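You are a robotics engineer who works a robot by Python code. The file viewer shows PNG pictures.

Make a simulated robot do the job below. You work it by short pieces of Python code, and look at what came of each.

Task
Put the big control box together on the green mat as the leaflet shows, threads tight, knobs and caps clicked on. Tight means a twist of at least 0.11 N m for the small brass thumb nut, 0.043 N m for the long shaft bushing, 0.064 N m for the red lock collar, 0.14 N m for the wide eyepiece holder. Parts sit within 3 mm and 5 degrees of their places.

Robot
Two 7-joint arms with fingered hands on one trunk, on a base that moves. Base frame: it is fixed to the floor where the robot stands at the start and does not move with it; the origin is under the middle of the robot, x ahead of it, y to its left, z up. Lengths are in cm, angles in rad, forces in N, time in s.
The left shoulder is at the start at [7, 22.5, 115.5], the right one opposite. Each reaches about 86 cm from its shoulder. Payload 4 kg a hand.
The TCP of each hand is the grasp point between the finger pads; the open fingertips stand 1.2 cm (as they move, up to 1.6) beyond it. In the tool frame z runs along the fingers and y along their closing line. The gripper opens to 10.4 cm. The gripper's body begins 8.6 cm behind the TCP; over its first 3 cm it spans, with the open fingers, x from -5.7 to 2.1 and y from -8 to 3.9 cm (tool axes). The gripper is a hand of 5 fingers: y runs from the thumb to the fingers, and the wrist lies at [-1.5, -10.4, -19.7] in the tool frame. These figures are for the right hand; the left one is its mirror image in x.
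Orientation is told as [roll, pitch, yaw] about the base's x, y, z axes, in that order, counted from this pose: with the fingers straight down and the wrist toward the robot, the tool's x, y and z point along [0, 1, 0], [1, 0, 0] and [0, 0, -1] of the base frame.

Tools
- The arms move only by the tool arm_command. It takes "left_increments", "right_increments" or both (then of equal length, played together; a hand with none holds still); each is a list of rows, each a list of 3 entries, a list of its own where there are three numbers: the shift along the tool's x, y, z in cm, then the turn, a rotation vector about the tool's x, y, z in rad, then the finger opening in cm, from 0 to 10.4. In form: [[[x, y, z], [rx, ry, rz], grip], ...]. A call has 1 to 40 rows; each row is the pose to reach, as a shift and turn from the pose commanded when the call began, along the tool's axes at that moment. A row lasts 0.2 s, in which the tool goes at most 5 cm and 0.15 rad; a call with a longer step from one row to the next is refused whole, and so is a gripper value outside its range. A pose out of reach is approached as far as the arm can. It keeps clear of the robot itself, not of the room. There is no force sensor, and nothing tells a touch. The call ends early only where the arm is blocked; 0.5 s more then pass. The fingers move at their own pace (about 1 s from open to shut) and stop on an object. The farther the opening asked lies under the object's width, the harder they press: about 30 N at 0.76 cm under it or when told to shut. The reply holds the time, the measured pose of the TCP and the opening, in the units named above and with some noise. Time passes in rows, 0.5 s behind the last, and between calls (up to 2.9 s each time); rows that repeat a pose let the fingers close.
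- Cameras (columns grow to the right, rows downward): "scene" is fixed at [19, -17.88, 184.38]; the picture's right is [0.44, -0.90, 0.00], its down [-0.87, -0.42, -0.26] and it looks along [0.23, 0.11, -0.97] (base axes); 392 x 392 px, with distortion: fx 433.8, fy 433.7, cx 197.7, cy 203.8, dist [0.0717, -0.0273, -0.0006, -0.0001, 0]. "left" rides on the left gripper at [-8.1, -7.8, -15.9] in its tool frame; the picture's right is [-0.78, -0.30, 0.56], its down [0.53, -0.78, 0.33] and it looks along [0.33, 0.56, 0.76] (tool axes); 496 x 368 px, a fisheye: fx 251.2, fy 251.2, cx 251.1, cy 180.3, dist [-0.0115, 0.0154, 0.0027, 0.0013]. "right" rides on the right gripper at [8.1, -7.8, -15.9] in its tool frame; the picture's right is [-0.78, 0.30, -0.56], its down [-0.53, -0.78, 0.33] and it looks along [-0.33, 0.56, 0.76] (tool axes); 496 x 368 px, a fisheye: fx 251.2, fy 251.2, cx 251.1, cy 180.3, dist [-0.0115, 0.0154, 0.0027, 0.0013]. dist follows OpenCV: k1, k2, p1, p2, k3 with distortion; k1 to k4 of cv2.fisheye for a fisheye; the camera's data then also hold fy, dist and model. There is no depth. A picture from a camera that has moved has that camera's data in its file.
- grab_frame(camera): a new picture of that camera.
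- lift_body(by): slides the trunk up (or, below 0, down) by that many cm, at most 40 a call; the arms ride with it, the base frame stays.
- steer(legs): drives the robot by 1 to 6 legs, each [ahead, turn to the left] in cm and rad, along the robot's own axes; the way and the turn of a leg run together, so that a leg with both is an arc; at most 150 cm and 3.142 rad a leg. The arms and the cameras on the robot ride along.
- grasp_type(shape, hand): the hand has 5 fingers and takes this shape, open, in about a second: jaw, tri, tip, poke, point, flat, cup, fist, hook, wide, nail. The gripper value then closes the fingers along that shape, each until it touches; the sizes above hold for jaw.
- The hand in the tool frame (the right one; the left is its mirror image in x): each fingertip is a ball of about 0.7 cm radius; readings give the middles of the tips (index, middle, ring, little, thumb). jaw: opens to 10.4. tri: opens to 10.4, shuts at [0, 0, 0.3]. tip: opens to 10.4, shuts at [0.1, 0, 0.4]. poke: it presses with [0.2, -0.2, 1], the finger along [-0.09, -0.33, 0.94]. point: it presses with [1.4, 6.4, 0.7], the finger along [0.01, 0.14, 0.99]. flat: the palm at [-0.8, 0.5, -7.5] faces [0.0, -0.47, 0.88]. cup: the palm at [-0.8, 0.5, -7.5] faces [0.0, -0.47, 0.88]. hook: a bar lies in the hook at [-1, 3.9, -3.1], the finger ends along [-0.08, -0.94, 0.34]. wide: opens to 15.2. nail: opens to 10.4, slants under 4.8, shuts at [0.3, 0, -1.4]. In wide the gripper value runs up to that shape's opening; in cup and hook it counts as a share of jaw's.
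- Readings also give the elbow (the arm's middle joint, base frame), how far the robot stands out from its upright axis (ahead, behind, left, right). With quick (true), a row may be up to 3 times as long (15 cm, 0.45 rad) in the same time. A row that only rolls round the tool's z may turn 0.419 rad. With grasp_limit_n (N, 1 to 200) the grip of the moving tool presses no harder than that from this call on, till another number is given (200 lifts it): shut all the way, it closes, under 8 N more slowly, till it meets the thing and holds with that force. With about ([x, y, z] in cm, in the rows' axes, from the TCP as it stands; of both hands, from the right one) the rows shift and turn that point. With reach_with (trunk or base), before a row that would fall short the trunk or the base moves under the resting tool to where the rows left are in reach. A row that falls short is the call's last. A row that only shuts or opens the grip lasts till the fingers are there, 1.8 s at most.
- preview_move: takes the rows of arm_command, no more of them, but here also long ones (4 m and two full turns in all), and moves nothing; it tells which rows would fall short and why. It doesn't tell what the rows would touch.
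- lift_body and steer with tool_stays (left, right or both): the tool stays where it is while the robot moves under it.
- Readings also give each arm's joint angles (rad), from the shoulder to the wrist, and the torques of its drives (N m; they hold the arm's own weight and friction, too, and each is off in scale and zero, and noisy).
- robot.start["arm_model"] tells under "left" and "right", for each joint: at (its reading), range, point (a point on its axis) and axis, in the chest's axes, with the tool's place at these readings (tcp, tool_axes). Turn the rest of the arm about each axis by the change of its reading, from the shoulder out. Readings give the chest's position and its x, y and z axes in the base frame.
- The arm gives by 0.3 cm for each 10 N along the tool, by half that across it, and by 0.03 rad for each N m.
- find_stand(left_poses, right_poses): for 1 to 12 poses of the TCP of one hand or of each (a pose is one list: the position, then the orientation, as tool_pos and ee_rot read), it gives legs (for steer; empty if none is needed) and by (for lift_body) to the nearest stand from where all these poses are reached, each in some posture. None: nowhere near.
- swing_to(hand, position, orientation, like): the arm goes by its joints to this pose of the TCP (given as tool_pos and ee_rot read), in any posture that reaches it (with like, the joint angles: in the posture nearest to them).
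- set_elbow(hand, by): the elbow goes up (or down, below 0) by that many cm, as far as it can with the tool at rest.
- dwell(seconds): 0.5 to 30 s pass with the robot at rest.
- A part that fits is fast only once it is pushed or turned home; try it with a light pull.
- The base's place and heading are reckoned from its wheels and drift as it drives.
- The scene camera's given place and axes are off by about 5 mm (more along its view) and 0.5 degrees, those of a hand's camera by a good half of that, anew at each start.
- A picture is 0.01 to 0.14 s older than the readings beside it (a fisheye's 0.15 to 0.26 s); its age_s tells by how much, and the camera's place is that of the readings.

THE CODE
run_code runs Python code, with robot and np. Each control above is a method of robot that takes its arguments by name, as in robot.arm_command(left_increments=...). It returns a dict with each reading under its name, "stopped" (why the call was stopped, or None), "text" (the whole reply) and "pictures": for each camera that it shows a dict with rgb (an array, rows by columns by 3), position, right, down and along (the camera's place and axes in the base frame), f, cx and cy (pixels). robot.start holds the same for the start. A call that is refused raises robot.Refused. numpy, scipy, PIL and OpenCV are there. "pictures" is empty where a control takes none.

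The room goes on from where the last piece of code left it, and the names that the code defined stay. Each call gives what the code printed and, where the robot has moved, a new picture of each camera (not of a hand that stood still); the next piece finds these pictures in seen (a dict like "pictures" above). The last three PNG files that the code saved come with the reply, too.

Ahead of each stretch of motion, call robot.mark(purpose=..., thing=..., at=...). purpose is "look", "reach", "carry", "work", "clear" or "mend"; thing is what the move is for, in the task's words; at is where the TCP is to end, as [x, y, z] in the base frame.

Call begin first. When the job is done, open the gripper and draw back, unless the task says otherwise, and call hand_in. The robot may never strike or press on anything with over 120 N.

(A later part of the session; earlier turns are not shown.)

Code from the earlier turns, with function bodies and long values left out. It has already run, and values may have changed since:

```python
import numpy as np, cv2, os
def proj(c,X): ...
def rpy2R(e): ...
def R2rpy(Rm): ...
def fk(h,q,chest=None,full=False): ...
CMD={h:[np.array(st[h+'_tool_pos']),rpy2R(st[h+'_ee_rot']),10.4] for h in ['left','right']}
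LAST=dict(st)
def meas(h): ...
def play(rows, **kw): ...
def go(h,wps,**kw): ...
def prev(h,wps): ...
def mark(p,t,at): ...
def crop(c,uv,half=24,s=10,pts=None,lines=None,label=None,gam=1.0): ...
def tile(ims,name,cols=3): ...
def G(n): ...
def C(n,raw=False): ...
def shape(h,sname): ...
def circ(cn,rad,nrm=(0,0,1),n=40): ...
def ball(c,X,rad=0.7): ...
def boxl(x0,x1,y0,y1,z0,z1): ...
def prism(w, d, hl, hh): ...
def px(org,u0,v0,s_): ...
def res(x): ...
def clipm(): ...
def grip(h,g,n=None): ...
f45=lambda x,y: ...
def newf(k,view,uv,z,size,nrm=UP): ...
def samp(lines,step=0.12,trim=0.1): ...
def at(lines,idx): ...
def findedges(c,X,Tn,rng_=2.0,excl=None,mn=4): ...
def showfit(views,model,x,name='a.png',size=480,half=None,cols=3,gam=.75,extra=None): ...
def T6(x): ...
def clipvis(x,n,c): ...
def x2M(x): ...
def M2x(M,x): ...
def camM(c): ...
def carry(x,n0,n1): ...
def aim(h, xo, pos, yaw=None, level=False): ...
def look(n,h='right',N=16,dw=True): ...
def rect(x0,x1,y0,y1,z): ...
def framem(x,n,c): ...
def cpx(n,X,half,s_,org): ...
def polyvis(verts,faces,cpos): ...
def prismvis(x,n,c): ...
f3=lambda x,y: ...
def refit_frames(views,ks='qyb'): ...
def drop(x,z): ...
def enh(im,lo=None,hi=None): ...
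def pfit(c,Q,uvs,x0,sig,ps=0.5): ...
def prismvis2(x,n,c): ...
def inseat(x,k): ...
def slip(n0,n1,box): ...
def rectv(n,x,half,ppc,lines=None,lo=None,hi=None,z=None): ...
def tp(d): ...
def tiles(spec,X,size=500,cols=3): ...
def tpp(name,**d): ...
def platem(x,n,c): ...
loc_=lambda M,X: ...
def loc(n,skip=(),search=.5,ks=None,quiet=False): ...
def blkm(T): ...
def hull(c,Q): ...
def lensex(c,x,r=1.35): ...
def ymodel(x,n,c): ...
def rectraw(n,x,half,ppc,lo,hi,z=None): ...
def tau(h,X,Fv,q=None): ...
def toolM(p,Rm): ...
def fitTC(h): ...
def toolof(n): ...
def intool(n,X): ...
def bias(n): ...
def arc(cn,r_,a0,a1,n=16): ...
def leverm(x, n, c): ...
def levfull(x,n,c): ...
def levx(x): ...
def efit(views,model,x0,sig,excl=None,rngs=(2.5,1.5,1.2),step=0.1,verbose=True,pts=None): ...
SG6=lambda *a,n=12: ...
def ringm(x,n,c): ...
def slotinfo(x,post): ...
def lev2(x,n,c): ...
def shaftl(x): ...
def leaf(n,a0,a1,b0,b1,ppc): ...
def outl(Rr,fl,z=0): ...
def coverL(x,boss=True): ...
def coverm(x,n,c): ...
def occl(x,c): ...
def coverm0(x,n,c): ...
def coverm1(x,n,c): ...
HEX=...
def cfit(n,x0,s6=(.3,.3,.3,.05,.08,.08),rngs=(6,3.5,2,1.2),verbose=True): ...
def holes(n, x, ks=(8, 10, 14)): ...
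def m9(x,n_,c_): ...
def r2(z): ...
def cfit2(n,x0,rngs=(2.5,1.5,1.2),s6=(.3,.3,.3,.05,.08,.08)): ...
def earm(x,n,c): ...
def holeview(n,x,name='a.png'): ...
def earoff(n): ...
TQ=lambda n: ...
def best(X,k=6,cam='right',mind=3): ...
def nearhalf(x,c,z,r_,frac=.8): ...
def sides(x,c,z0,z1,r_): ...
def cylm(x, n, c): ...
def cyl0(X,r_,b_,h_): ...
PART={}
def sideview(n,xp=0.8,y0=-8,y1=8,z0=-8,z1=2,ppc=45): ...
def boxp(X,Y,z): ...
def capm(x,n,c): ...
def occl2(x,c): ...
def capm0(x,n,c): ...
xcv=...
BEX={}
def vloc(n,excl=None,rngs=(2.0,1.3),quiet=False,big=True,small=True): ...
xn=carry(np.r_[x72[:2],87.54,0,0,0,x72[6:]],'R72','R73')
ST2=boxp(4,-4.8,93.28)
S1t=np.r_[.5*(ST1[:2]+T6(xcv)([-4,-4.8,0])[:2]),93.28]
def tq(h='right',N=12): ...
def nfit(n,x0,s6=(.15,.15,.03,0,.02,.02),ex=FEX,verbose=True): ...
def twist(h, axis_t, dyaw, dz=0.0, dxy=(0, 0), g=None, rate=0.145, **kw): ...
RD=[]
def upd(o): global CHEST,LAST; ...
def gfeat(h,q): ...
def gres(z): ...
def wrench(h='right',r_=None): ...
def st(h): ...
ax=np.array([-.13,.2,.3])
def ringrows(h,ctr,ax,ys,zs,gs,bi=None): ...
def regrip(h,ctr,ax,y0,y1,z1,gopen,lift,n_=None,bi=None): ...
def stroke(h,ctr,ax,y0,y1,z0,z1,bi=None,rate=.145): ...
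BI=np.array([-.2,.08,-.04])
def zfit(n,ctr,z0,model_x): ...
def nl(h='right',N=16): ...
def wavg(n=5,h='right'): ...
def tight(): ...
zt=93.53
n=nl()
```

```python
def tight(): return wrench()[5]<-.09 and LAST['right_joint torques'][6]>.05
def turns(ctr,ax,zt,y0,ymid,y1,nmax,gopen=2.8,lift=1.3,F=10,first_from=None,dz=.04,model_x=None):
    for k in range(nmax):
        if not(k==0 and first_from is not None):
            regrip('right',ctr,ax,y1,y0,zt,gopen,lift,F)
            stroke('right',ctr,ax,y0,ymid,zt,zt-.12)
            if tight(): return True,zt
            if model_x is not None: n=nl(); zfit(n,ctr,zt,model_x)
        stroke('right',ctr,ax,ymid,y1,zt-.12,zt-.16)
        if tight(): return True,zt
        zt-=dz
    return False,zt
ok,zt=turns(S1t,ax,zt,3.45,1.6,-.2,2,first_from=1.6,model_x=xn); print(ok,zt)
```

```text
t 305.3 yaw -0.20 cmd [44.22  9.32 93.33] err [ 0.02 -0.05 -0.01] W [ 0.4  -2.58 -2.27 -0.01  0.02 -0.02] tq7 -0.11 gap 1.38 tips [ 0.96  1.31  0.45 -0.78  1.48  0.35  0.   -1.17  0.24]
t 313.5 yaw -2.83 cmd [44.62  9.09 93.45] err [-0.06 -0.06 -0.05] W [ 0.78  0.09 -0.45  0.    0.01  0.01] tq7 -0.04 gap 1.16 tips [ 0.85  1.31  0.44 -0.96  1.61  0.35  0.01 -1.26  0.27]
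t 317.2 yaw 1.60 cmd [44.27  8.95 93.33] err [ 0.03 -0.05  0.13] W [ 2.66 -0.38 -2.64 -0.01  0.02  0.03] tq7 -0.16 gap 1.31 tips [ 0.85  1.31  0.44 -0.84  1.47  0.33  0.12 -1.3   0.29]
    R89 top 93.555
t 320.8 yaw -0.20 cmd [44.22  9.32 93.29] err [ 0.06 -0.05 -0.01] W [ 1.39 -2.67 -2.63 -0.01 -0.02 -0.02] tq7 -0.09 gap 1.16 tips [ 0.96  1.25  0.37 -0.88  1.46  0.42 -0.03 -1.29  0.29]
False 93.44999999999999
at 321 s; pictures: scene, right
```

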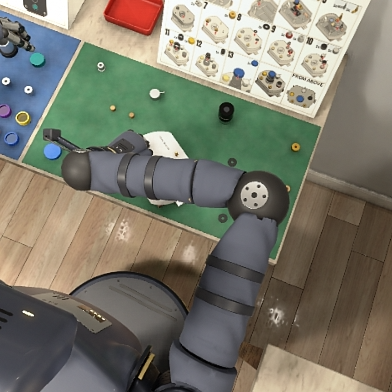

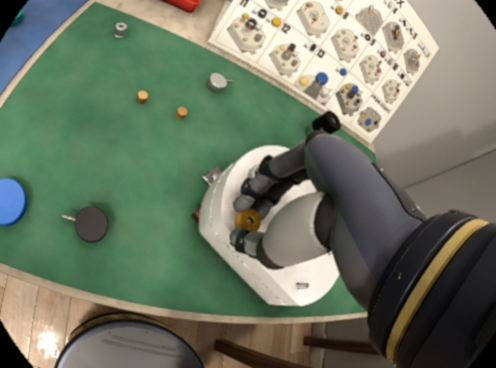

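```python
ok,zt=turns(S1t,ax,93.5,3.45,1.6,-.2,1,model_x=xn); print(ok,zt)
```

```text
t 328.9 yaw -2.83 cmd [44.62  9.09 93.46] err [-0.02  0.06  0.  ] W [ 0.59  0.2  -1.28 -0.01 -0.    0.02] tq7 -0.04 gap 1.11 tips [ 0.86  1.33  0.51 -0.84  1.67  0.34  0.03 -1.44  0.25]
t 332.0 yaw 1.60 cmd [44.27  8.95 93.34] err [-0.46  0.11  0.01] W [ 7.98 -1.14  1.96 -0.02  0.02 -0.05] tq7 -0.26 gap 1.4 tips [ 0.76  0.73  0.21 -0.84  1.67  0.34  0.33 -1.1   0.23]
    R90 top 93.561
t 335.6 yaw -0.20 cmd [44.22  9.32 93.3 ] err [ 0.02  0.2  -0.02] W [ 1.31 -4.48 -0.98  0.01 -0.03 -0.02] tq7 -0.12 gap 0.86 tips [ 0.75  0.28  0.22 -0.98  1.2   0.3   0.36 -0.68  0.07]
False 93.46
at 336 s; pictures: scene, right
```

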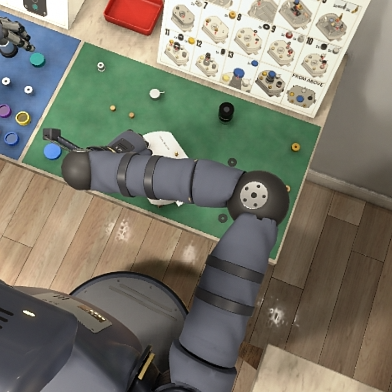

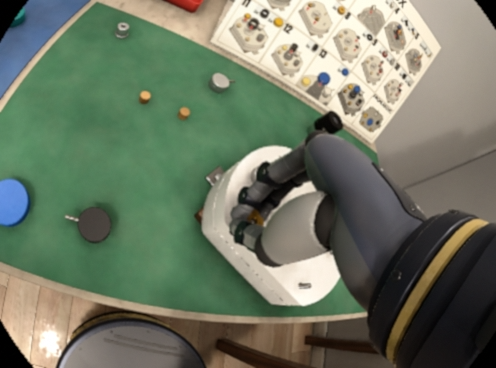

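```python
h='right'
z0=CMD[h][0][2]-BI[2]; y0,y1=-.2,1.0
play({h:[(CMD[h][0],CMD[h][1],2.9)]})
n=int(np.ceil(abs(y1-y0)/.145)); u=np.arange(1,n+1)/n
play({h:ringrows(h,S1t,ax,y0+(y1-y0)*u,z0+(93.52-z0)*np.minimum(1,2*u),[2.7]*n)}); st(h)
n=nl(); x_=zfit(n,S1t,93.5,xn); print(x_[:6],bias(n)); W0=wrench()
tile([crop(C(n_),(245,222),30,10,gam=.8,label=n_) for n_ in ('R90',n)],'a.png',2)
```

```text
t 339.4 yaw 1.00 cmd [44.18  9.06 93.48] err [ 0.12  0.03 -0.12] W [ 0.1  -0.16 -0.31  0.01 -0.02 -0.04] tq7 0.01 gap 2.91 tips [ 0.96  2.09  0.36 -0.9   2.03  0.41 -0.09 -2.16  0.25]
    R91 top 93.469
[44.57   9.149 93.469  0.     0.01   0.024] [-0.066  0.102  0.081]
at 340 s; pictures: scene, right, a.png
```

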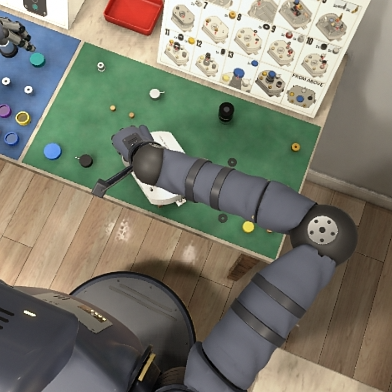

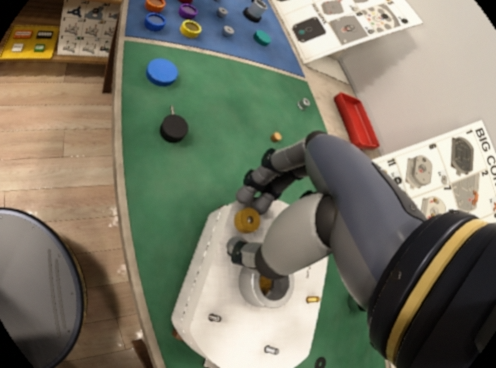

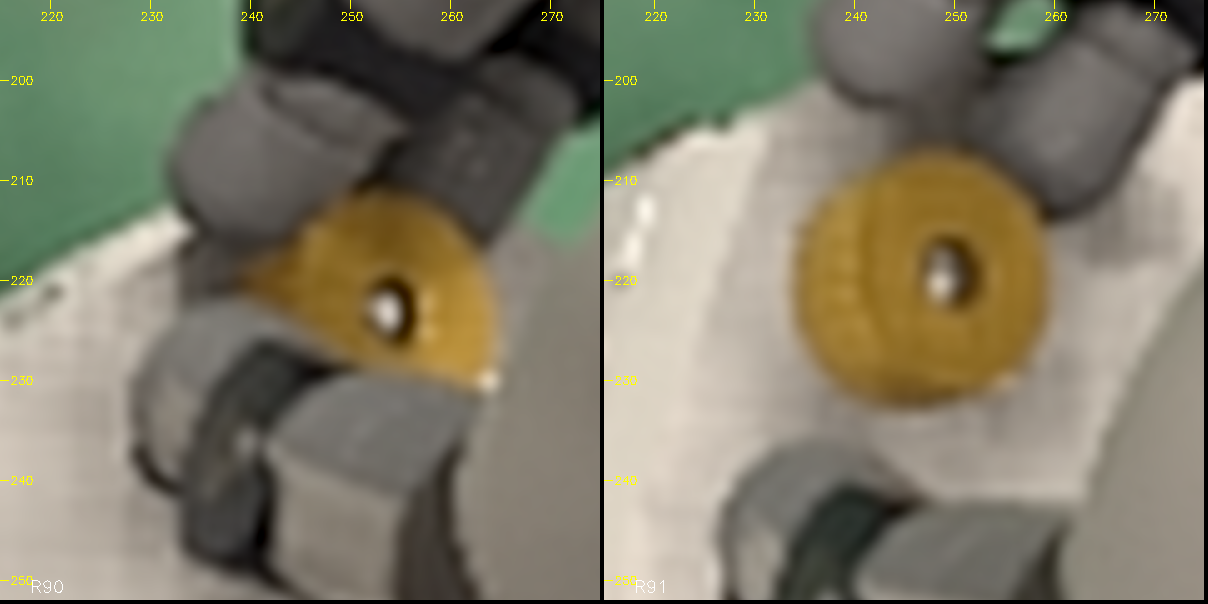

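```python
play({h:[(CMD[h][0],CMD[h][1],0.)]},grasp_limit_n=25); st(h)
y=1.0
for k in range(4):
    stroke(h,S1t,ax,y,y-.1,93.52,93.52); y-=.1
    if wrench()[5]<-.19: break
wavg(2)
n=nl(); 
tile([crop(C(n_),(245,222),30,10,gam=.8,label=n_) for n_ in ('R91',n)],'a.png',2)
```

```text
t 341.0 yaw 1.00 cmd [44.18  9.06 93.48] err [ 0.03 -0.12  0.01] W [ 0.4  -0.98 -0.55  0.01 -0.    0.01] tq7 -0.06 gap 1.08 tips [ 0.84  1.46  0.48 -0.89  1.67  0.58  0.06 -1.28  0.35]
t 341.7 yaw 0.90 cmd [44.17  9.08 93.48] err [-0.01  0.04 -0.01] W [ 2.31 -0.77  1.92 -0.02  0.02  0.02] tq7 -0.1 gap 0.75 tips [ 0.92  0.9   0.41 -0.97  1.32  0.44  0.01 -1.12  0.17]
t 342.4 yaw 0.80 cmd [44.16  9.1  93.48] err [-0.04  0.02 -0.08] W [ 2.16 -1.29  2.29 -0.01  0.01 -0.07] tq7 -0.03 gap 0.76 tips [ 1.05  0.79  0.29 -0.79  1.31  0.32 -0.11 -1.06  0.19]
t 343.0 yaw 0.70 cmd [44.16  9.13 93.48] err [-0.25  0.2   0.08] W [ 3.56 -2.15  0.12 -0.01 -0.01 -0.15] tq7 -0.04 gap 0.78 tips [ 0.66  0.89  0.4  -1.03  1.23  0.4  -0.11 -1.06  0.19]
t 343.6 yaw 0.60 cmd [44.16  9.15 93.48] err [-0.24  0.2   0.08] W [ 2.98 -3.28  0.91  0.04  0.   -0.12] tq7 -0.04 gap 0.78 tips [ 0.66  0.89  0.4  -1.03  1.23  0.4  -0.04 -1.05  0.18]
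W [ 2.619 -3.505  0.512  0.006  0.004 -0.1  ] sd [0.049 0.119 0.052 0.004 0.004 0.027]
at 345 s; pictures: scene, right, a.png
```

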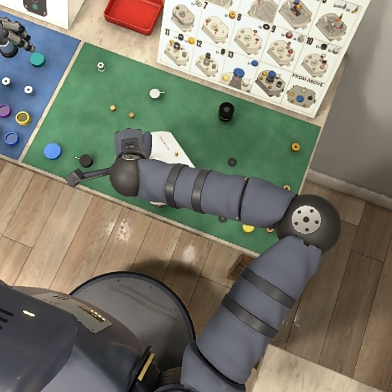

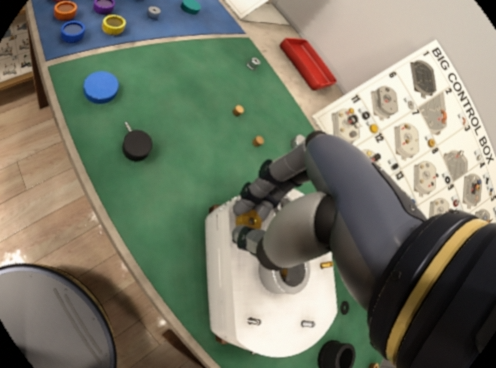

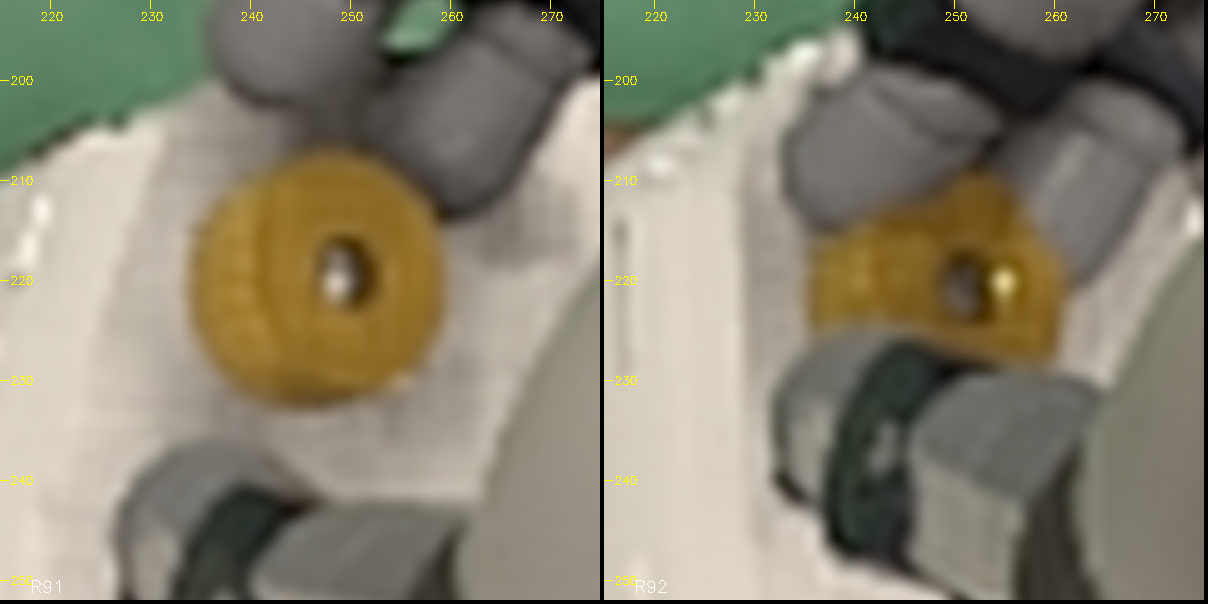

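```python
_,Rt_,pts_,axs_=fk('right',LAST['right_joint angles'],None,True); p_=fk('right',LAST['right_joint angles'])[0]
print('axis7 in tool',Rt_.T@axs_[6],Rt_.T@(pts_[6]-p_))
for k in range(4):
    stroke(h,S1t,ax,y,y-.12,93.52,93.52); y-=.12
    if wrench()[5]<-.22 or LAST['right_fingertips'][0][1]<.5: break
wavg(2)
n=nl(); 
tile([crop(C(n_),(245,222),30,10,gam=.8,label=n_) for n_ in ('R92',n)],'a.png',2)
```

```text
axis7 in tool [0.    0.602 0.799] [ -1.502  -7.137 -15.331]
t 345.6 yaw 0.48 cmd [44.16  9.18 93.48] err [-0.19  0.19  0.  ] W [ 3.03 -3.88  0.12  0.01  0.04 -0.1 ] tq7 -0.09 gap 0.8 tips [ 0.66  0.89  0.4  -1.03  1.23  0.4  -0.11 -1.12  0.25]
t 346.1 yaw 0.36 cmd [44.16  9.21 93.48] err [-0.11  0.27  0.02] W [ 2.2  -3.23  0.61  0.01 -0.01 -0.07] tq7 -0.08 gap 0.8 tips [ 0.65  0.82  0.46 -1.03  1.23  0.4  -0.18 -1.11  0.19]
t 346.6 yaw 0.24 cmd [44.17  9.23 93.48] err [-0.08  0.3   0.02] W [ 2.61 -4.31  0.81  0.01  0.04 -0.13] tq7 -0.06 gap 0.79 tips [ 0.69  0.77  0.24 -0.93  1.32  0.41 -0.18 -1.11  0.19]
t 347.2 yaw 0.12 cmd [44.18  9.26 93.48] err [-0.07  0.29 -0.08] W [ 2.8  -4.98 -0.02 -0.01 -0.01 -0.12] tq7 -0.09 gap 0.79 tips [ 0.69  0.77  0.24 -0.93  1.32  0.41 -0.36 -1.17  0.22]
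W [ 1.59  -5.401  0.912  0.018  0.009 -0.093] sd [0.077 0.096 0.2   0.008 0.001 0.025]
at 349 s; pictures: scene, right, a.png
```

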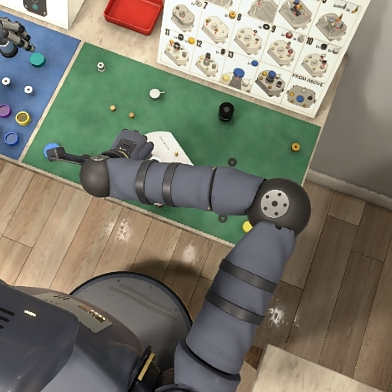

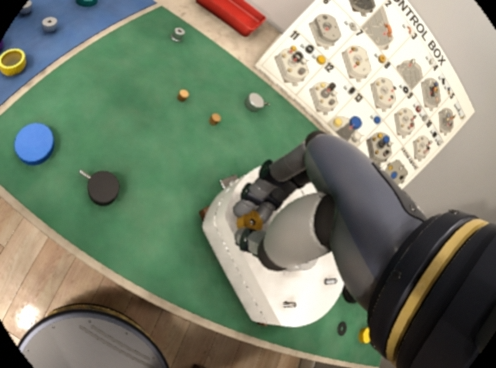

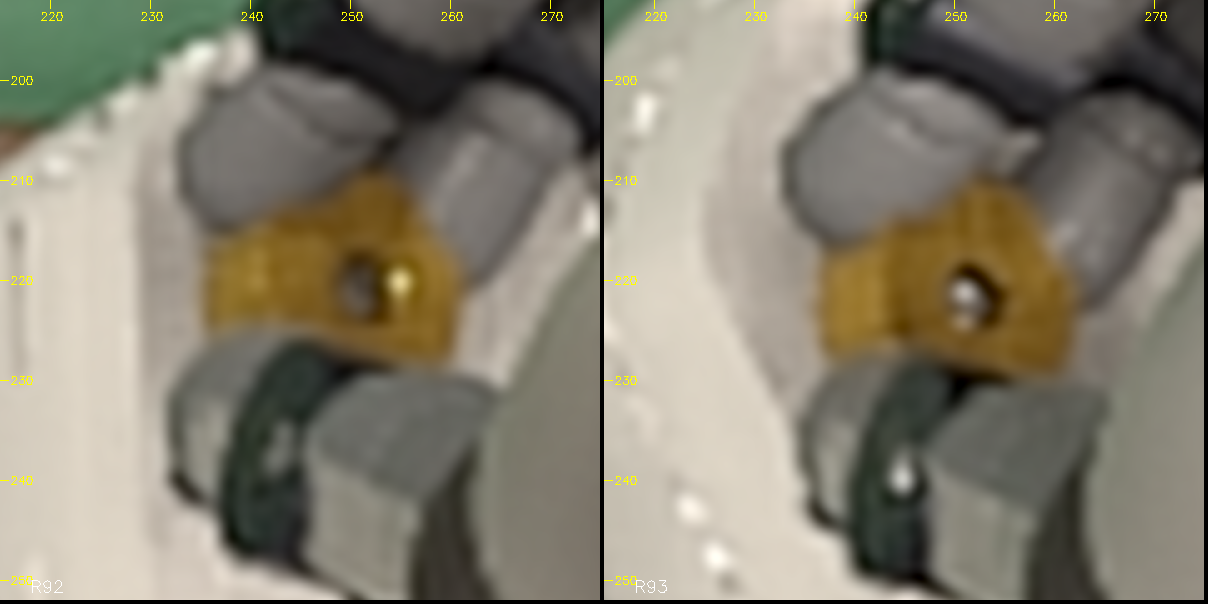

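```python
for r_ in RD:
    if r_['right_finger_gap']<2:
        w=wrench('right',r_); Rm=rpy2R(r_['right_ee_rot']); Ft=Rm.T@w[:3]; t_=np.array(r_['right_fingertips'])
        print('%.1f %5.2f'%(r_['time_s'],r_['right_ee_rot'][2]),'Ft',np.round(Ft,1),'Mz %.2f'%w[5],'t567',r_['right_joint torques'][4:],t_[[0,1,4],:2].ravel())
```

```text
222.3  0.70 Ft [0.6 2.3 2.9] Mz 0.02 t567 [-0.62, 0.37, -0.02] [ 0.73  1.3  -0.95  1.32 -0.11 -1.45]
224.0 -0.20 Ft [4.2 2.5 3.9] Mz -0.07 t567 [-1.21, 0.36, 0.19] [ 0.85  1.18 -1.01  1.3  -0.07 -1.53]
224.5 -0.20 Ft [4.3 1.8 3.4] Mz -0.03 t567 [-1.09, 0.48, 0.15] [ 0.85  1.18 -1.01  1.3  -0.15 -1.4 ]
233.0 -2.88 Ft [ 0.  -1.4  0.4] Mz -0.04 t567 [0.31, -0.11, -0.01] [ 0.84  1.36 -0.83  1.47 -0.03 -1.4 ]
233.5 -2.88 Ft [-0.1 -0.7 -0.4] Mz -0.03 t567 [0.45, -0.24, 0.0] [ 0.83  1.34 -0.9   1.46 -0.03 -1.34]
236.6  1.60 Ft [-0.5  1.4  1.8] Mz 0.01 t567 [0.09, 0.9, -0.04] [ 0.82  1.28 -0.89  1.38 -0.1  -1.42]
237.1  1.60 Ft [-0.1  0.4  0.8] Mz -0.01 t567 [0.11, 0.74, -0.01] [ 0.82  1.28 -0.89  1.38 -0.1  -1.42]
240.4 -0.20 Ft [ 2.4 -0.8  0.2] Mz 0.01 t567 [-0.71, 0.33, 0.05] [ 0.84  1.34 -0.89  1.38 -0.1  -1.26]
240.9 -0.20 Ft [ 2.4 -0.8  1.1] Mz 0.01 t567 [-0.68, 0.37, 0.05] [ 0.84  1.34 -0.89  1.38  0.   -1.33]
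249.0 -2.83 Ft [ 0.2 -1.4  0.4] Mz 0.02 t567 [0.27, -0.2, -0.05] [ 0.89  1.16 -0.91  1.41  0.02 -1.3 ]
252.2  1.60 Ft [ 2.  -1.7 -0.5] Mz -0.12 t567 [0.37, 0.41, 0.13] [ 0.89  1.16 -0.91  1.41 -0.02 -1.37]
252.7  1.60 Ft [ 1.6 -1.3  0.2] Mz -0.05 t567 [0.38, 0.37, 0.07] [ 0.89  1.16 -0.91  1.41 -0.02 -1.37]
253.2  1.60 Ft [ 2.  -1.3  0.3] Mz -0.00 t567 [0.4, 0.38, 0.04] [ 0.89  1.16 -0.91  1.41 -0.02 -1.37]
253.7  1.60 Ft [ 2.1 -1.5 -0.3] Mz -0.03 t567 [0.45, 0.38, 0.07] [ 0.89  1.16 -0.91  1.41 -0.02 -1.37]
254.2  1.60 Ft [ 2.  -1.6  0. ] Mz -0.04 t567 [0.41, 0.37, 0.07] [ 0.89  1.16 -0.91  1.41 -0.02 -1.37]
255.7  1.00 Ft [ 1.4 -1.5  0.5] Mz -0.03 t567 [-0.1, 0.54, 0.04] [ 0.89  1.16 -0.91  1.41  0.07 -1.32]
256.2  1.00 Ft [ 1.  -1.2  1.2] Mz 0.03 t567 [-0.07, 0.53, -0.02] [ 0.89  1.16 -0.91  1.41  0.12 -1.36]
257.5  0.40 Ft [-0.7 -0.3 -0.3] Mz -0.05 t567 [-0.59, -0.04, 0.0] [ 0.89  1.16 -0.91  1.41  0.02 -1.42]
258.0  0.40 Ft [-0.6  0.3  0.2] Mz 0.03 t567 [-0.73, 0.01, -0.05] [ 0.89  1.16 -0.91  1.41  0.02 -1.42]
259.3 -0.20 Ft [0.4 0.1 1. ] Mz -0.06 t567 [-0.55, -0.18, 0.02] [ 0.89  1.16 -0.91  1.41 -0.06 -1.38]
267.6 -2.84 Ft [0.3 0.2 0.6] Mz 0.05 t567 [0.46, -0.39, -0.05] [ 0.9   1.32 -0.75  1.49  0.02 -1.3 ]
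270.7  1.60 Ft [ 0.5 -0.5  1. ] Mz 0.04 t567 [0.16, 0.58, -0.05] [ 0.9   1.32 -0.92  1.48  0.02 -1.3 ]
271.2  1.60 Ft [ 0.8 -0.7  1.1] Mz 0.04 t567 [0.22, 0.44, -0.03] [ 0.9   1.32 -0.92  1.48  0.02 -1.3 ]
274.2 -0.20 Ft [-0.8  0.5  3.1] Mz 0.02 t567 [-0.36, -0.34, -0.09] [ 0.79  1.17 -0.79  1.48  0.02 -1.3 ]
282.4 -2.83 Ft [-0.  -0.1  0.3] Mz -0.00 t567 [0.46, -0.31, -0.01] [ 0.98  1.26 -0.77  1.54 -0.01 -1.32]
285.5  1.59 Ft [-2.7  1.5  0.7] Mz -0.01 t567 [-0.33, 1.17, -0.1] [ 0.84  1.35 -0.84  1.54 -0.02 -1.3 ]
286.0  1.59 Ft [-2.6  1.4  0.3] Mz -0.05 t567 [-0.29, 1.15, -0.06] [ 0.84  1.35 -0.84  1.54 -0.02 -1.3 ]
288.9 -0.21 Ft [-2.5  1.8  1.5] Mz -0.10 t567 [-0.49, -0.89, -0.02] [ 0.84  1.35 -0.84  1.54 -0.02 -1.3 ]
289.4 -0.21 Ft [-3.1  1.6  0.9] Mz -0.03 t567 [-0.48, -0.95, -0.09] [ 0.84  1.35 -0.84  1.54 -0.02 -1.3 ]
289.9 -0.21 Ft [-3.1  1.1  1.1] Mz -0.02 t567 [-0.35, -0.88, -0.11] [ 0.84  1.35 -0.77  1.57 -0.02 -1.3 ]
298.1 -2.84 Ft [ 0.2 -0.4  1. ] Mz -0.01 t567 [0.38, -0.21, -0.03] [ 0.92  1.3  -0.92  1.58  0.07 -1.51]
300.0  2.50 Ft [-0.7  0.9  0.8] Mz 0.02 t567 [0.73, 0.42, -0.06] [ 0.92  1.26 -0.86  1.44 -0.02 -1.33]
301.9  1.60 Ft [-1.4  0.2  1. ] Mz 0.04 t567 [-0.16, 0.82, -0.11] [ 0.92  1.26 -0.86  1.44 -0.02 -1.33]
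302.4  1.60 Ft [-1.3  0.9  2.7] Mz 0.02 t567 [-0.16, 0.72, -0.09] [ 0.92  1.26 -0.86  1.44 -0.02 -1.33]
305.3 -0.20 Ft [-2.5  0.9  2.3] Mz -0.02 t567 [-0.24, -0.71, -0.11] [ 0.96  1.31 -0.78  1.48  0.   -1.17]
313.5 -2.84 Ft [ 0.1 -0.8  0.5] Mz 0.01 t567 [0.35, -0.25, -0.04] [ 0.85  1.31 -0.96  1.61  0.01 -1.26]
317.2  1.60 Ft [-2.6 -0.5  2.6] Mz 0.03 t567 [-0.4, 0.53, -0.16] [ 0.85  1.31 -0.84  1.47  0.12 -1.3 ]
317.7  1.60 Ft [-2.3 -0.6  2. ] Mz -0.07 t567 [-0.37, 0.61, -0.07] [ 0.96  1.25 -0.84  1.47 -0.03 -1.29]
320.8 -0.20 Ft [-2.3  1.9  2.6] Mz -0.02 t567 [-0.48, -0.83, -0.09] [ 0.96  1.25 -0.88  1.46 -0.03 -1.29]
328.9 -2.83 Ft [-0.  -0.6  1.3] Mz 0.02 t567 [0.32, -0.18, -0.04] [ 0.86  1.33 -0.84  1.67  0.03 -1.44]
332.0  1.61 Ft [-7.9 -1.4 -2. ] Mz -0.05 t567 [-1.23, 1.12, -0.26] [ 0.76  0.73 -0.84  1.67  0.33 -1.1 ]
332.5  1.60 Ft [-7.7 -0.9 -1.1] Mz -0.15 t567 [-1.23, 1.18, -0.18] [ 0.78  0.69 -0.88  1.48  0.33 -1.1 ]
335.6 -0.20 Ft [-4.1  2.2  1. ] Mz -0.02 t567 [-0.5, -1.21, -0.12] [ 0.75  0.28 -0.98  1.2   0.36 -0.68]
341.0  1.00 Ft [-0.9 -0.6  0.5] Mz 0.01 t567 [-0.44, 0.33, -0.06] [ 0.84  1.46 -0.89  1.67  0.06 -1.28]
341.7  0.90 Ft [-2.3  0.8 -1.9] Mz 0.02 t567 [-0.87, 0.23, -0.1] [ 0.92  0.9  -0.97  1.32  0.01 -1.12]
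342.4  0.80 Ft [-2.4  0.6 -2.3] Mz -0.07 t567 [-0.94, 0.0, -0.03] [ 1.05  0.79 -0.79  1.31 -0.11 -1.06]
343.0  0.70 Ft [-3.9  1.3 -0.1] Mz -0.15 t567 [-1.1, -0.59, -0.04] [ 0.66  0.89 -1.03  1.23 -0.11 -1.06]
343.6  0.60 Ft [-4.4  0.6 -0.9] Mz -0.12 t567 [-1.07, -0.68, -0.04] [ 0.66  0.89 -1.03  1.23 -0.04 -1.05]
344.1  0.60 Ft [-4.3  0.3 -0.5] Mz -0.07 t567 [-0.92, -0.67, -0.1] [ 0.66  0.89 -1.03  1.23 -0.04 -1.05]
344.6  0.60 Ft [-4.4  0.1 -0.6] Mz -0.13 t567 [-0.9, -0.76, -0.07] [ 0.66  0.89 -1.03  1.23 -0.04 -1.05]
345.1  0.60 Ft [-4.4  0.3 -0.5] Mz -0.09 t567 [-0.92, -0.73, -0.1] [ 0.66  0.89 -1.03  1.23 -0.04 -1.05]
345.6  0.49 Ft [-4.8  0.8 -0.1] Mz -0.10 t567 [-0.82, -0.9, -0.09] [ 0.66  0.89 -1.03  1.23 -0.11 -1.12]
346.1  0.36 Ft [-3.8  0.9 -0.6] Mz -0.07 t567 [-0.95, -0.81, -0.08] [ 0.65  0.82 -1.03  1.23 -0.18 -1.11]
346.6  0.24 Ft [-4.8  1.5 -0.8] Mz -0.13 t567 [-0.8, -1.1, -0.06] [ 0.69  0.77 -0.93  1.32 -0.18 -1.11]
347.2  0.13 Ft [-5.3  2.2 -0. ] Mz -0.12 t567 [-0.81, -1.42, -0.09] [ 0.69  0.77 -0.93  1.32 -0.36 -1.17]
347.7  0.13 Ft [-5.4  0.8 -0.7] Mz -0.12 t567 [-0.58, -1.31, -0.1] [ 0.69  0.77 -0.93  1.32 -0.36 -1.17]
348.2  0.13 Ft [-5.7  1.  -1.1] Mz -0.07 t567 [-0.68, -1.32, -0.13] [ 0.65  0.82 -1.14  1.23 -0.36 -1.17]
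348.7  0.13 Ft [-4.   0.5 -0.6] Mz -0.06 t567 [-0.59, -0.89, -0.08] [ 0.77  0.75 -0.72  1.32 -0.22 -1.26]
at 349 s; pictures: none, as the robot has not moved
```

```python
play({h:[(CMD[h][0],CMD[h][1],2.9)]})
n=7; u=np.arange(1,n+1)/n
play({h:ringrows(h,S1t,ax,y+(1.1-y)*u,93.52+2.4*np.minimum(1,1.5*u),[2.9]*n)})
shape(h,'tip')
axt=np.array([-.1,.15,.3])
rows=ringrows(h,S1t,axt,[1.1]*8,[95.92]*4+[95.3,94.6,94,93.52],[7,4,2.9,2.9,2.9,2.9,2.9,2.9])
play({h:rows}); st(h)
n=nl(); x_=zfit(n,S1t,93.5,xn); print(intool(n,x_[:3]))
c=C(n); M=toolof(n); tl=[(M@np.r_[t_,1])[:3] for t_ in np.array(LAST['right_fingertips'])[[0,4]]]
tile([crop(c,(245,222),34,10,gam=.8,label=n,lines=[ball(c,t_) for t_ in tl]+[(circ(x_[:3]-[0,0,.35],.98),1),(tl,2)])],'a.png',2)
```

```text
right t 353.0 pos [44.17  8.99 95.83] rpy [-0.004, 0.0, 1.096] gap 9.11 | err [-0.018 -0.047 -0.05 ] [-2 -4 -4] q [ 1.791  0.326 -1.806  1.918  1.33  -0.792  0.648] chest [ -0.06   0.01 115.59] 
   tips [[0.15, 5.79, 0.2], [-0.86, -0.42, -4.4], [-2.51, -0.69, -5.57], [-3.7, -0.79, -6.18], [0.02, -5.84, 0.17]]
t 357.6 yaw 1.10 cmd [44.24  9.07 93.48] err [ 0.02 -0.22 -0.03] W [ 0.35 -0.06 -0.17  0.01  0.01 -0.04] tq7 0.01 gap 2.88 tips [-0.03  2.16  0.4  -0.9  -0.4  -4.65  0.01 -2.23  0.34]
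    R94 top 93.49
[-0.119  0.335  0.068]
at 358 s; pictures: scene, right, a.png
```

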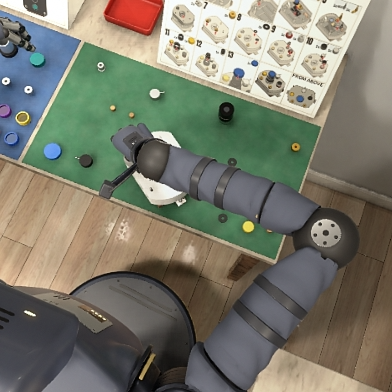

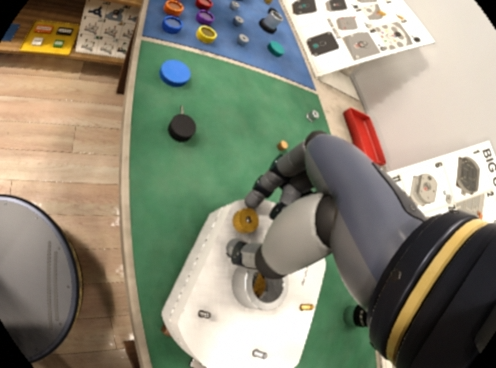

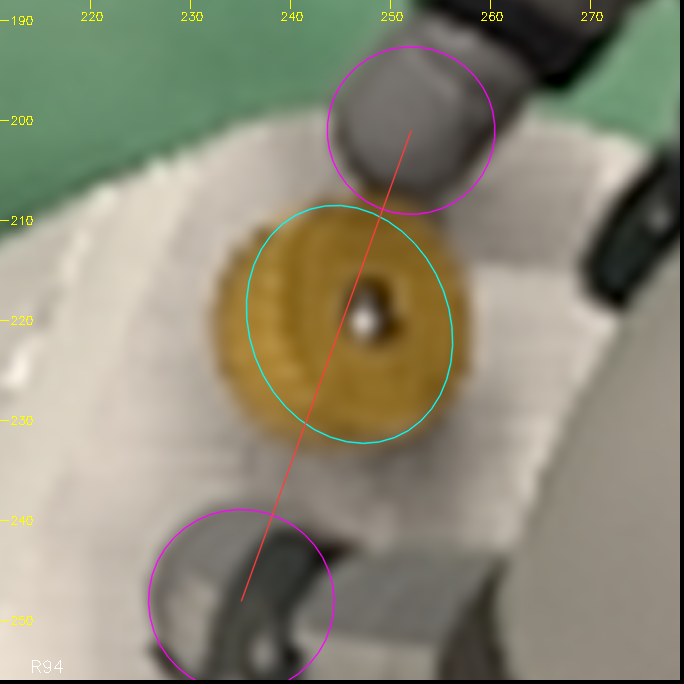

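```python
p0=CMD[h][0]+CMD[h][1]@[-.1,.26,0]
play({h:[(p0,CMD[h][1],2.6)]}); play({h:[(p0,CMD[h][1],0.)]},grasp_limit_n=25)
def st(h):
    p,Rm=meas(h); t_=np.array(LAST[h+'_fingertips']); w=wrench(h) if h=='right' else np.zeros(6)
    print('t %.1f yaw %.2f'%(LAST['time_s'],R2rpy(CMD[h][1])[2]),'cmd',np.round(CMD[h][0],2),'err',np.round(p-CMD[h][0],2),'Ftool',np.round(Rm.T@w[:3],1),'Mz %.3f'%w[5],'tq7',LAST[h+'_joint torques'][6],'gap',LAST[h+'_finger_gap'],'tips',t_[[0,4] if LAST[h+'_shape'] in('tip','nail') else [0,1,4]].ravel())
st(h)
for k in range(5):
    twist(h,[0,.05,.3],-.12)
    if wrench()[5]<-.2: break
wavg(3)
n=nl(); 
tile([crop(C(n_),(245,222),30,10,gam=.8,label=n_) for n_ in ('R94',n)],'a.png',2)
```

```text
t 360.1 yaw 1.10 cmd [44.44  9.25 93.48] err [-0.02 -0.12 -0.03] Ftool [ 0.8  0.2 -1.2] Mz 0.012 tq7 0.02 gap 0.96 tips [ 0.1   1.22  0.38  0.01 -1.27  0.29]
t 360.8 yaw 0.98 cmd [44.44  9.26 93.48] err [-0.1  -0.07 -0.04] Ftool [ 1.1  2.2 -0.5] Mz -0.058 tq7 0.09 gap 0.92 tips [ 0.14  1.04  0.41 -0.13 -1.31  0.4 ]
t 361.5 yaw 0.86 cmd [44.43  9.26 93.48] err [-0.06 -0.07  0.03] Ftool [-0.6  0.8 -1.5] Mz 0.008 tq7 -0.03 gap 0.95 tips [ 0.14  1.04  0.41 -0.33 -1.26  0.28]
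t 362.2 yaw 0.74 cmd [44.43  9.26 93.48] err [-0.07 -0.05  0.05] Ftool [-0.7  0.3 -2.8] Mz 0.007 tq7 -0.03 gap 0.9 tips [ 0.2   1.14  0.4  -0.47 -1.31  0.17]
t 362.9 yaw 0.62 cmd [44.43  9.27 93.48] err [-0.06 -0.06  0.04] Ftool [-0.5  1.  -2.3] Mz -0.082 tq7 0.06 gap 0.89 tips [ 0.2   1.14  0.4  -0.48 -1.19  0.15]
t 363.6 yaw 0.50 cmd [44.42  9.27 93.48] err [-0.01 -0.05  0.05] Ftool [ 0.1  1.2 -2. ] Mz -0.197 tq7 0.16 gap 0.86 tips [ 0.07  1.09  0.42 -0.32 -1.28  0.28]
W [-3.001 -1.859  3.211  0.01   0.006 -0.118] sd [4.504 3.499 0.682 0.006 0.007 0.033]
at 371 s; pictures: scene, right, a.png
```

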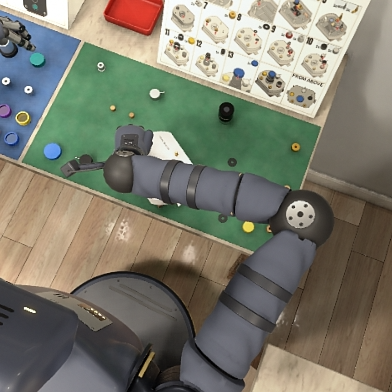

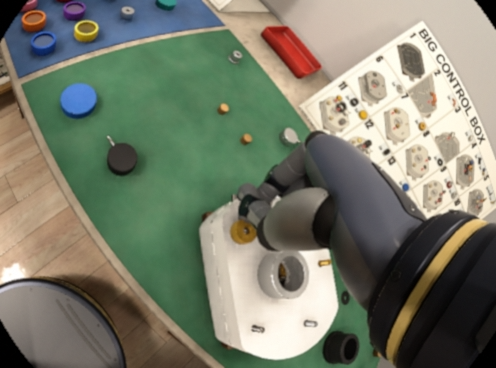

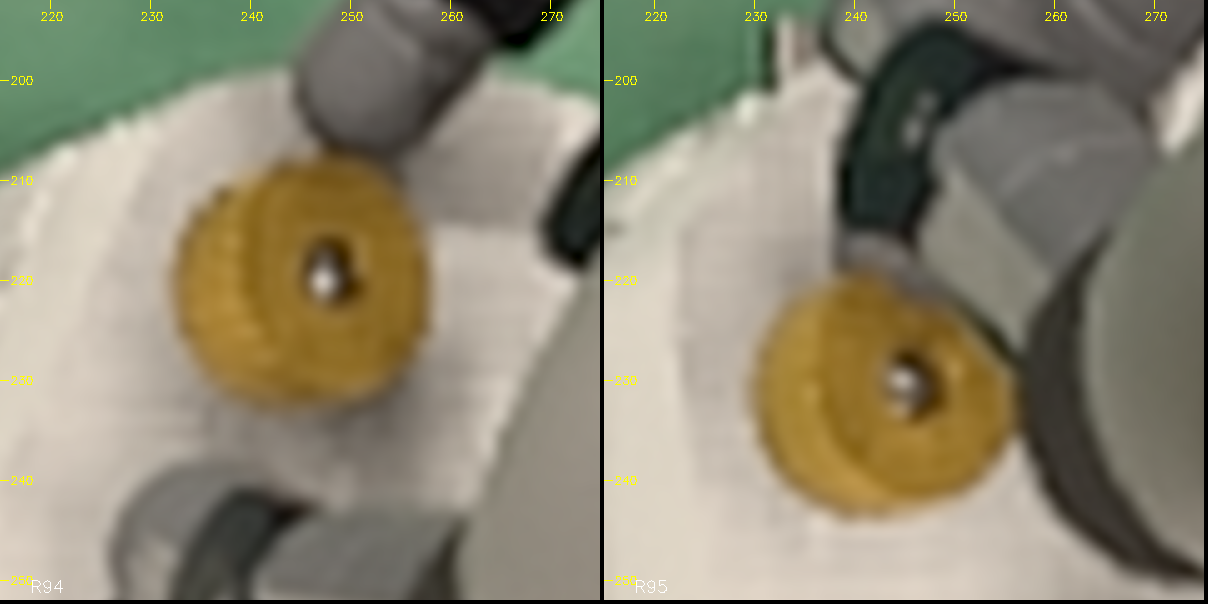

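```python
for r_ in RD[-6:]:
    w=wrench('right',r_); Rm=rpy2R(r_['right_ee_rot']); t_=np.array(r_['right_fingertips'])
    print(r_['time_s'],r_['right_tool_pos'],np.round(Rm.T@w[:3],1),'Mz %.2f'%w[5],t_[[0,1,4]].ravel(),r_['right_finger_gap'])
x_=zfit(n,S1t,93.5,xn); print(x_[:6],intool(n,x_[:3]),bias(n))
c=C(n); M=toolof(n); tl=[(M@np.r_[t_,1])[:3] for t_ in np.array(LAST['right_fingertips'])[[0,1,4]]]
tile([crop(c,(255,215),50,9,gam=.7,label=n,lines=[ball(c,t_) for t_ in tl]+[(circ(x_[:3]-[0,0,.35],.98),1)])],'a.png',2)
```

```text
362.9 [44.37, 9.21, 93.52] [-0.5  1.  -2.3] Mz -0.08 [ 0.2   1.14  0.4  -0.91 -0.25 -5.86 -0.48 -1.19  0.15] 0.89
363.6 [44.41, 9.22, 93.53] [ 0.1  1.2 -2. ] Mz -0.20 [ 0.07  1.09  0.42 -0.91 -0.25 -5.86 -0.32 -1.28  0.28] 0.86
364.1 [44.41, 9.2, 93.53] [ 0.3  0.2 -3. ] Mz -0.14 [ 0.07  1.09  0.42 -0.91 -0.25 -5.86 -0.32 -1.28  0.28] 0.87
364.6 [44.41, 9.2, 93.53] [ 0.6  0.7 -2.5] Mz -0.15 [ 0.07  1.09  0.42 -0.91 -0.25 -5.86 -0.32 -1.28  0.28] 0.87
365.1 [44.95, 9.71, 93.46] [ -1.5 -11.5  -4.2] Mz -0.07 [ 0.17  0.43  0.12 -0.91 -0.25 -5.86  1.38  1.68 -1.08] 0.91
365.8 [44.9, 9.71, 93.5] [ -3.  -12.2  -2.6] Mz 0.00 [ 0.24  0.55  0.21 -0.8  -0.21 -5.92  1.3   1.72 -0.89] 0.77
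    R95 top 93.327
[44.609  9.104 93.327  0.     0.006  0.006] [-0.304 -0.561  0.233] [-0.534 -0.362 -0.084]
at 371 s; pictures: a.png
```

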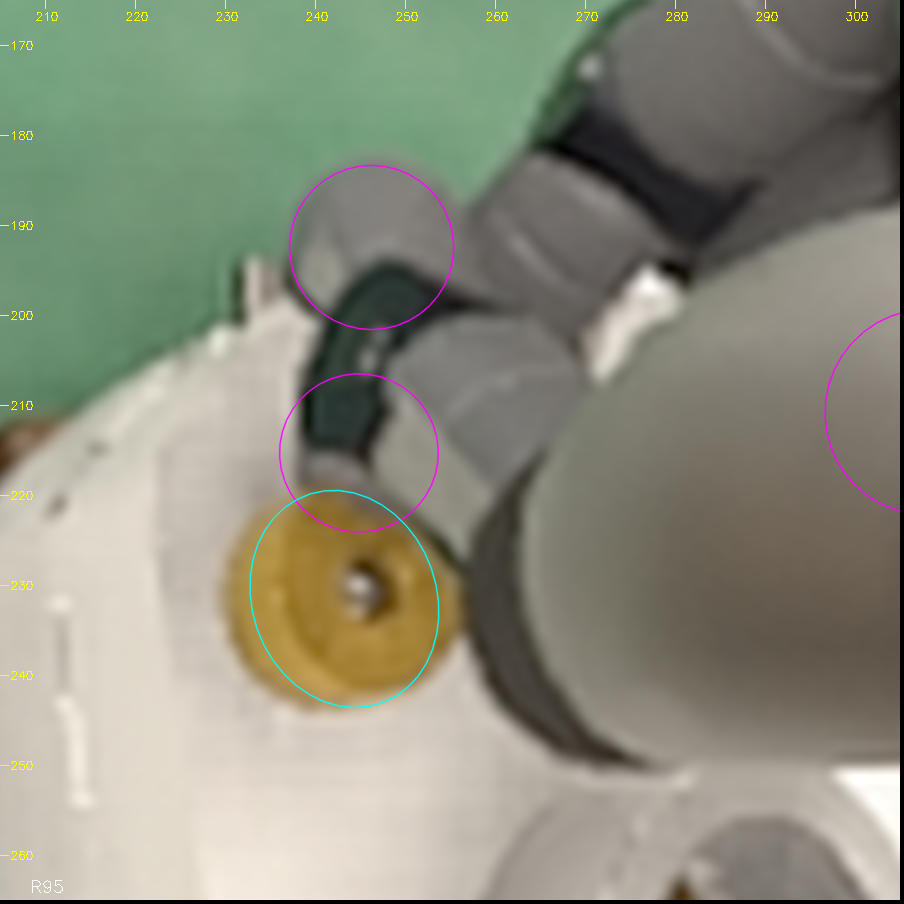

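```python
mark('mend','brass thumb nut',CMD[h][0])
p0=CMD[h][0].copy()
go(h,[(p0+[0,0,.7],None,2.0),(p0+[0,0,1.4],None,3.0),(p0+[0,0,1.4],None,3.0)]); st(h)
n=7; u=np.arange(1,n+1)/n
Rk=rpy2R([0,0,1.15])
pg=np.array([44.44,9.25,93.34])
go(h,[(pg+[0,0,.9],Rk,2.8,.6),(pg,None,2.7,.45)]); st(h)
n=nl(); x_=zfit(n,S1t,93.5,xn); print(intool(n,x_[:3]),toolof(n)[:3,3])
c=C(n); M=toolof(n); tl=[(M@np.r_[t_,1])[:3] for t_ in np.array(LAST['right_fingertips'])[[0,4]]]
tile([crop(c,(245,222),34,10,gam=.8,label=n,lines=[ball(c,t_) for t_ in tl]+[(circ(x_[:3]-[0,0,.5],.98),1),(tl,2)])],'a.png',2)
```

```text
right t 372.6 pos [44.42  9.33 94.84] rpy [0.001, 0.002, 0.495] gap 2.89 | err [-0.003  0.055 -0.04 ] [ 0  2 -5] q [ 1.77   0.199 -1.785  1.979  1.023 -1.19   1.457] chest [  0.09   0.07 115.63] 
t 372.6 yaw 0.50 cmd [44.42  9.27 94.88] err [-0.    0.06 -0.04] Ftool [ 0.3 -0.1  0.6] Mz -0.009 tq7 -0.02 gap 2.89 tips [-0.03  2.33  0.47 -0.01 -2.24  0.29]
right t 374.4 pos [44.34  9.3  93.5 ] rpy [-0.003, 0.002, 1.146] gap 2.8 | err [-0.1   0.05  0.16] [-3 -2 -4] q [ 1.747  0.316 -1.833  1.89   1.319 -0.749  0.583] chest [  0.05  -0.   115.37] 
t 374.4 yaw 1.15 cmd [44.44  9.25 93.34] err [-0.1   0.05  0.16] Ftool [-0.4  1.9  3.5] Mz -0.029 tq7 -0.02 gap 2.8 tips [-0.04  2.12  0.42  0.07 -2.17  0.35]
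    R96 top 93.458
[-0.09   0.041 -0.008] [44.465  9.13  93.45 ]
at 375 s; pictures: scene, right, a.png
```

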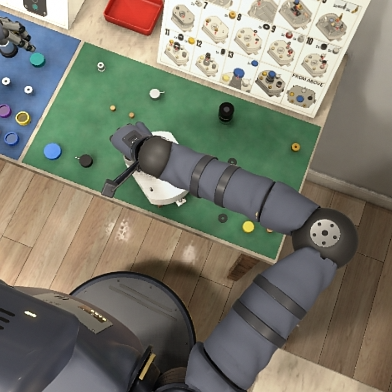

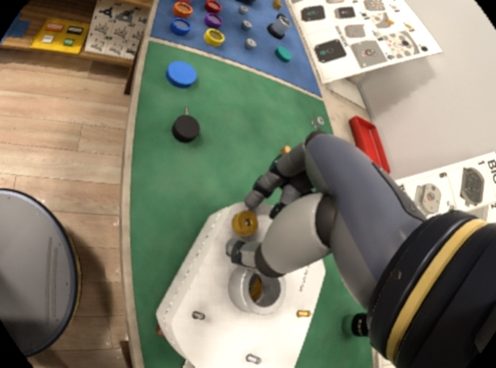

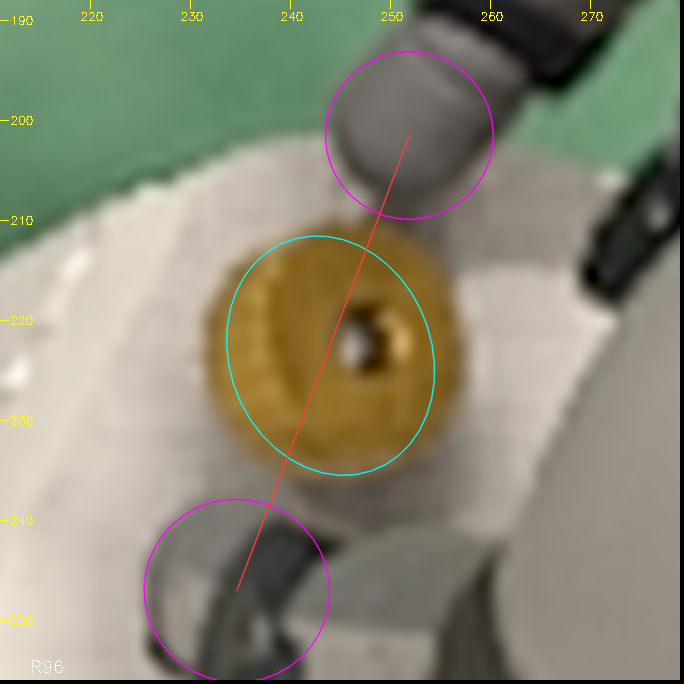

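```python
mark('work','brass thumb nut',CMD[h][0])
p0=CMD[h][0]+CMD[h][1]@[-.06,0,-.1]
play({h:[(p0,CMD[h][1],2.6)]}); play({h:[(p0,CMD[h][1],0.)]},grasp_limit_n=20); st(h)
twist(h,[0,0,.3],-.4)
for k in range(4):
    if wrench()[5]<-.17 or abs(LAST['right_fingertips'][4][0])>.6: break
    twist(h,[0,0,.3],-.14)
play({h:[(CMD[h][0],CMD[h][1],2.9)]}); st(h)
```

```text
t 376.9 yaw 1.15 cmd [44.49  9.23 93.44] err [-0.09 -0.07  0.04] Ftool [-0.   1.  -1.5] Mz -0.004 tq7 0.02 gap 1.4 tips [ 0.05  1.26  0.36  0.04 -1.39  0.26]
t 378.0 yaw 0.75 cmd [44.49  9.23 93.44] err [ 0.2  -0.14  0.  ] Ftool [ 1.1  1.8 -1.5] Mz 0.020 tq7 0.03 gap 1.33 tips [ 0.12  1.25  0.3  -0.39 -1.33  0.25]
t 378.7 yaw 0.61 cmd [44.49  9.23 93.44] err [ 0.18 -0.14 -0.01] Ftool [ 1.7 -0.2 -2.1] Mz -0.089 tq7 0.12 gap 1.27 tips [ 0.12  1.25  0.3  -0.53 -1.24  0.2 ]
t 379.4 yaw 0.47 cmd [44.49  9.23 93.44] err [ 0.21 -0.54 -0.08] Ftool [ 7.8 -0.6 -1.4] Mz -0.186 tq7 0.41 gap 1.21 tips [ 0.12  1.25  0.3  -0.36 -1.33  0.15]
t 380.9 yaw 0.47 cmd [44.49  9.23 93.44] err [-0.04  0.07  0.01] Ftool [-0.3 -0.2 -0.1] Mz 0.013 tq7 -0.03 gap 3.18 tips [ 0.01  2.21  0.38 -0.02 -2.27  0.34]
at 381 s; pictures: scene, right
```

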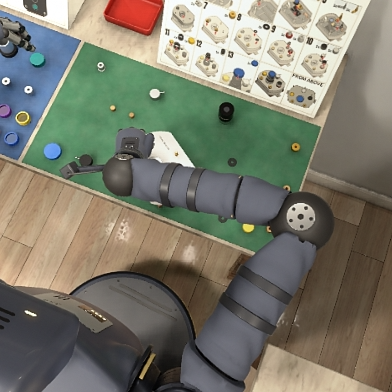

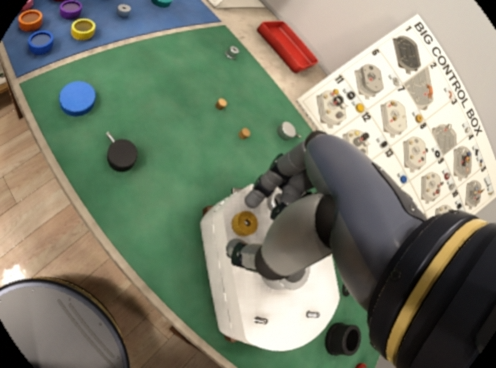

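```python
BEX['nut1']=(S1t,1.0,92.1,93.55)
X=PART['n1'][:3]; p0=CMD[h][0].copy()
S2t=np.r_[.5*(ST2[:2]+T6(xcv)([4,-4.8,0])[:2]),93.28]
wps=[(p0+[0,0,3],None,3.0,1.5),([52,-2,99],[0,0,.45],None),(X+[-1.5,1.5,7],[0,0,.45],3.2),(X+[-.15,.15,2.5],None,3.2,2)]
if prev(h,wps+[(X+[-.15,.15,0],None,None)]):
    mark('reach','brass thumb nut',X+[0,0,.1])
    go(h,wps)
    n=nl(); loc(n)
    x_=efit({n:C(n)},cylm,PART['n1'],[.2,.2,0,0,0,0,0,0,.1],{n:HEX},step=.06); print(bias(n),intool(n,x_[:3]))
    c=C(n); tile([crop(c,proj(c,X+[0,0,1]),45,8,lines=cylm(x_,'',c),gam=.8)],'a.png')
```

```text
preview right every row is in reach
right t 384.5 pos [ 66.37 -22.74  90.08] rpy [-0.001, -0.002, 0.45] gap 3.31 | err [-0.12  -0.011  0.062] [ 0 -2  0] q [ 1.609  0.789 -1.813  1.412  1.485 -0.724  0.241] chest [  0.08  -0.01 115.58] 
R97 feats 13 view corr [ 0.02  -0.052 -0.014] [-0.176  0.413  0.451] rms 0.12
fit [ 66.639 -22.866  87.518   0.      0.      0.      0.976   0.238   0.91 ] 
  sd [0.006 0.005 0.    0.    0.    0.    0.    0.    0.022] rms 0.51 n 177
[ 0.036  0.12  -0.042] [-0.093  0.147  2.543]
at 385 s; pictures: scene, right, a.png
```

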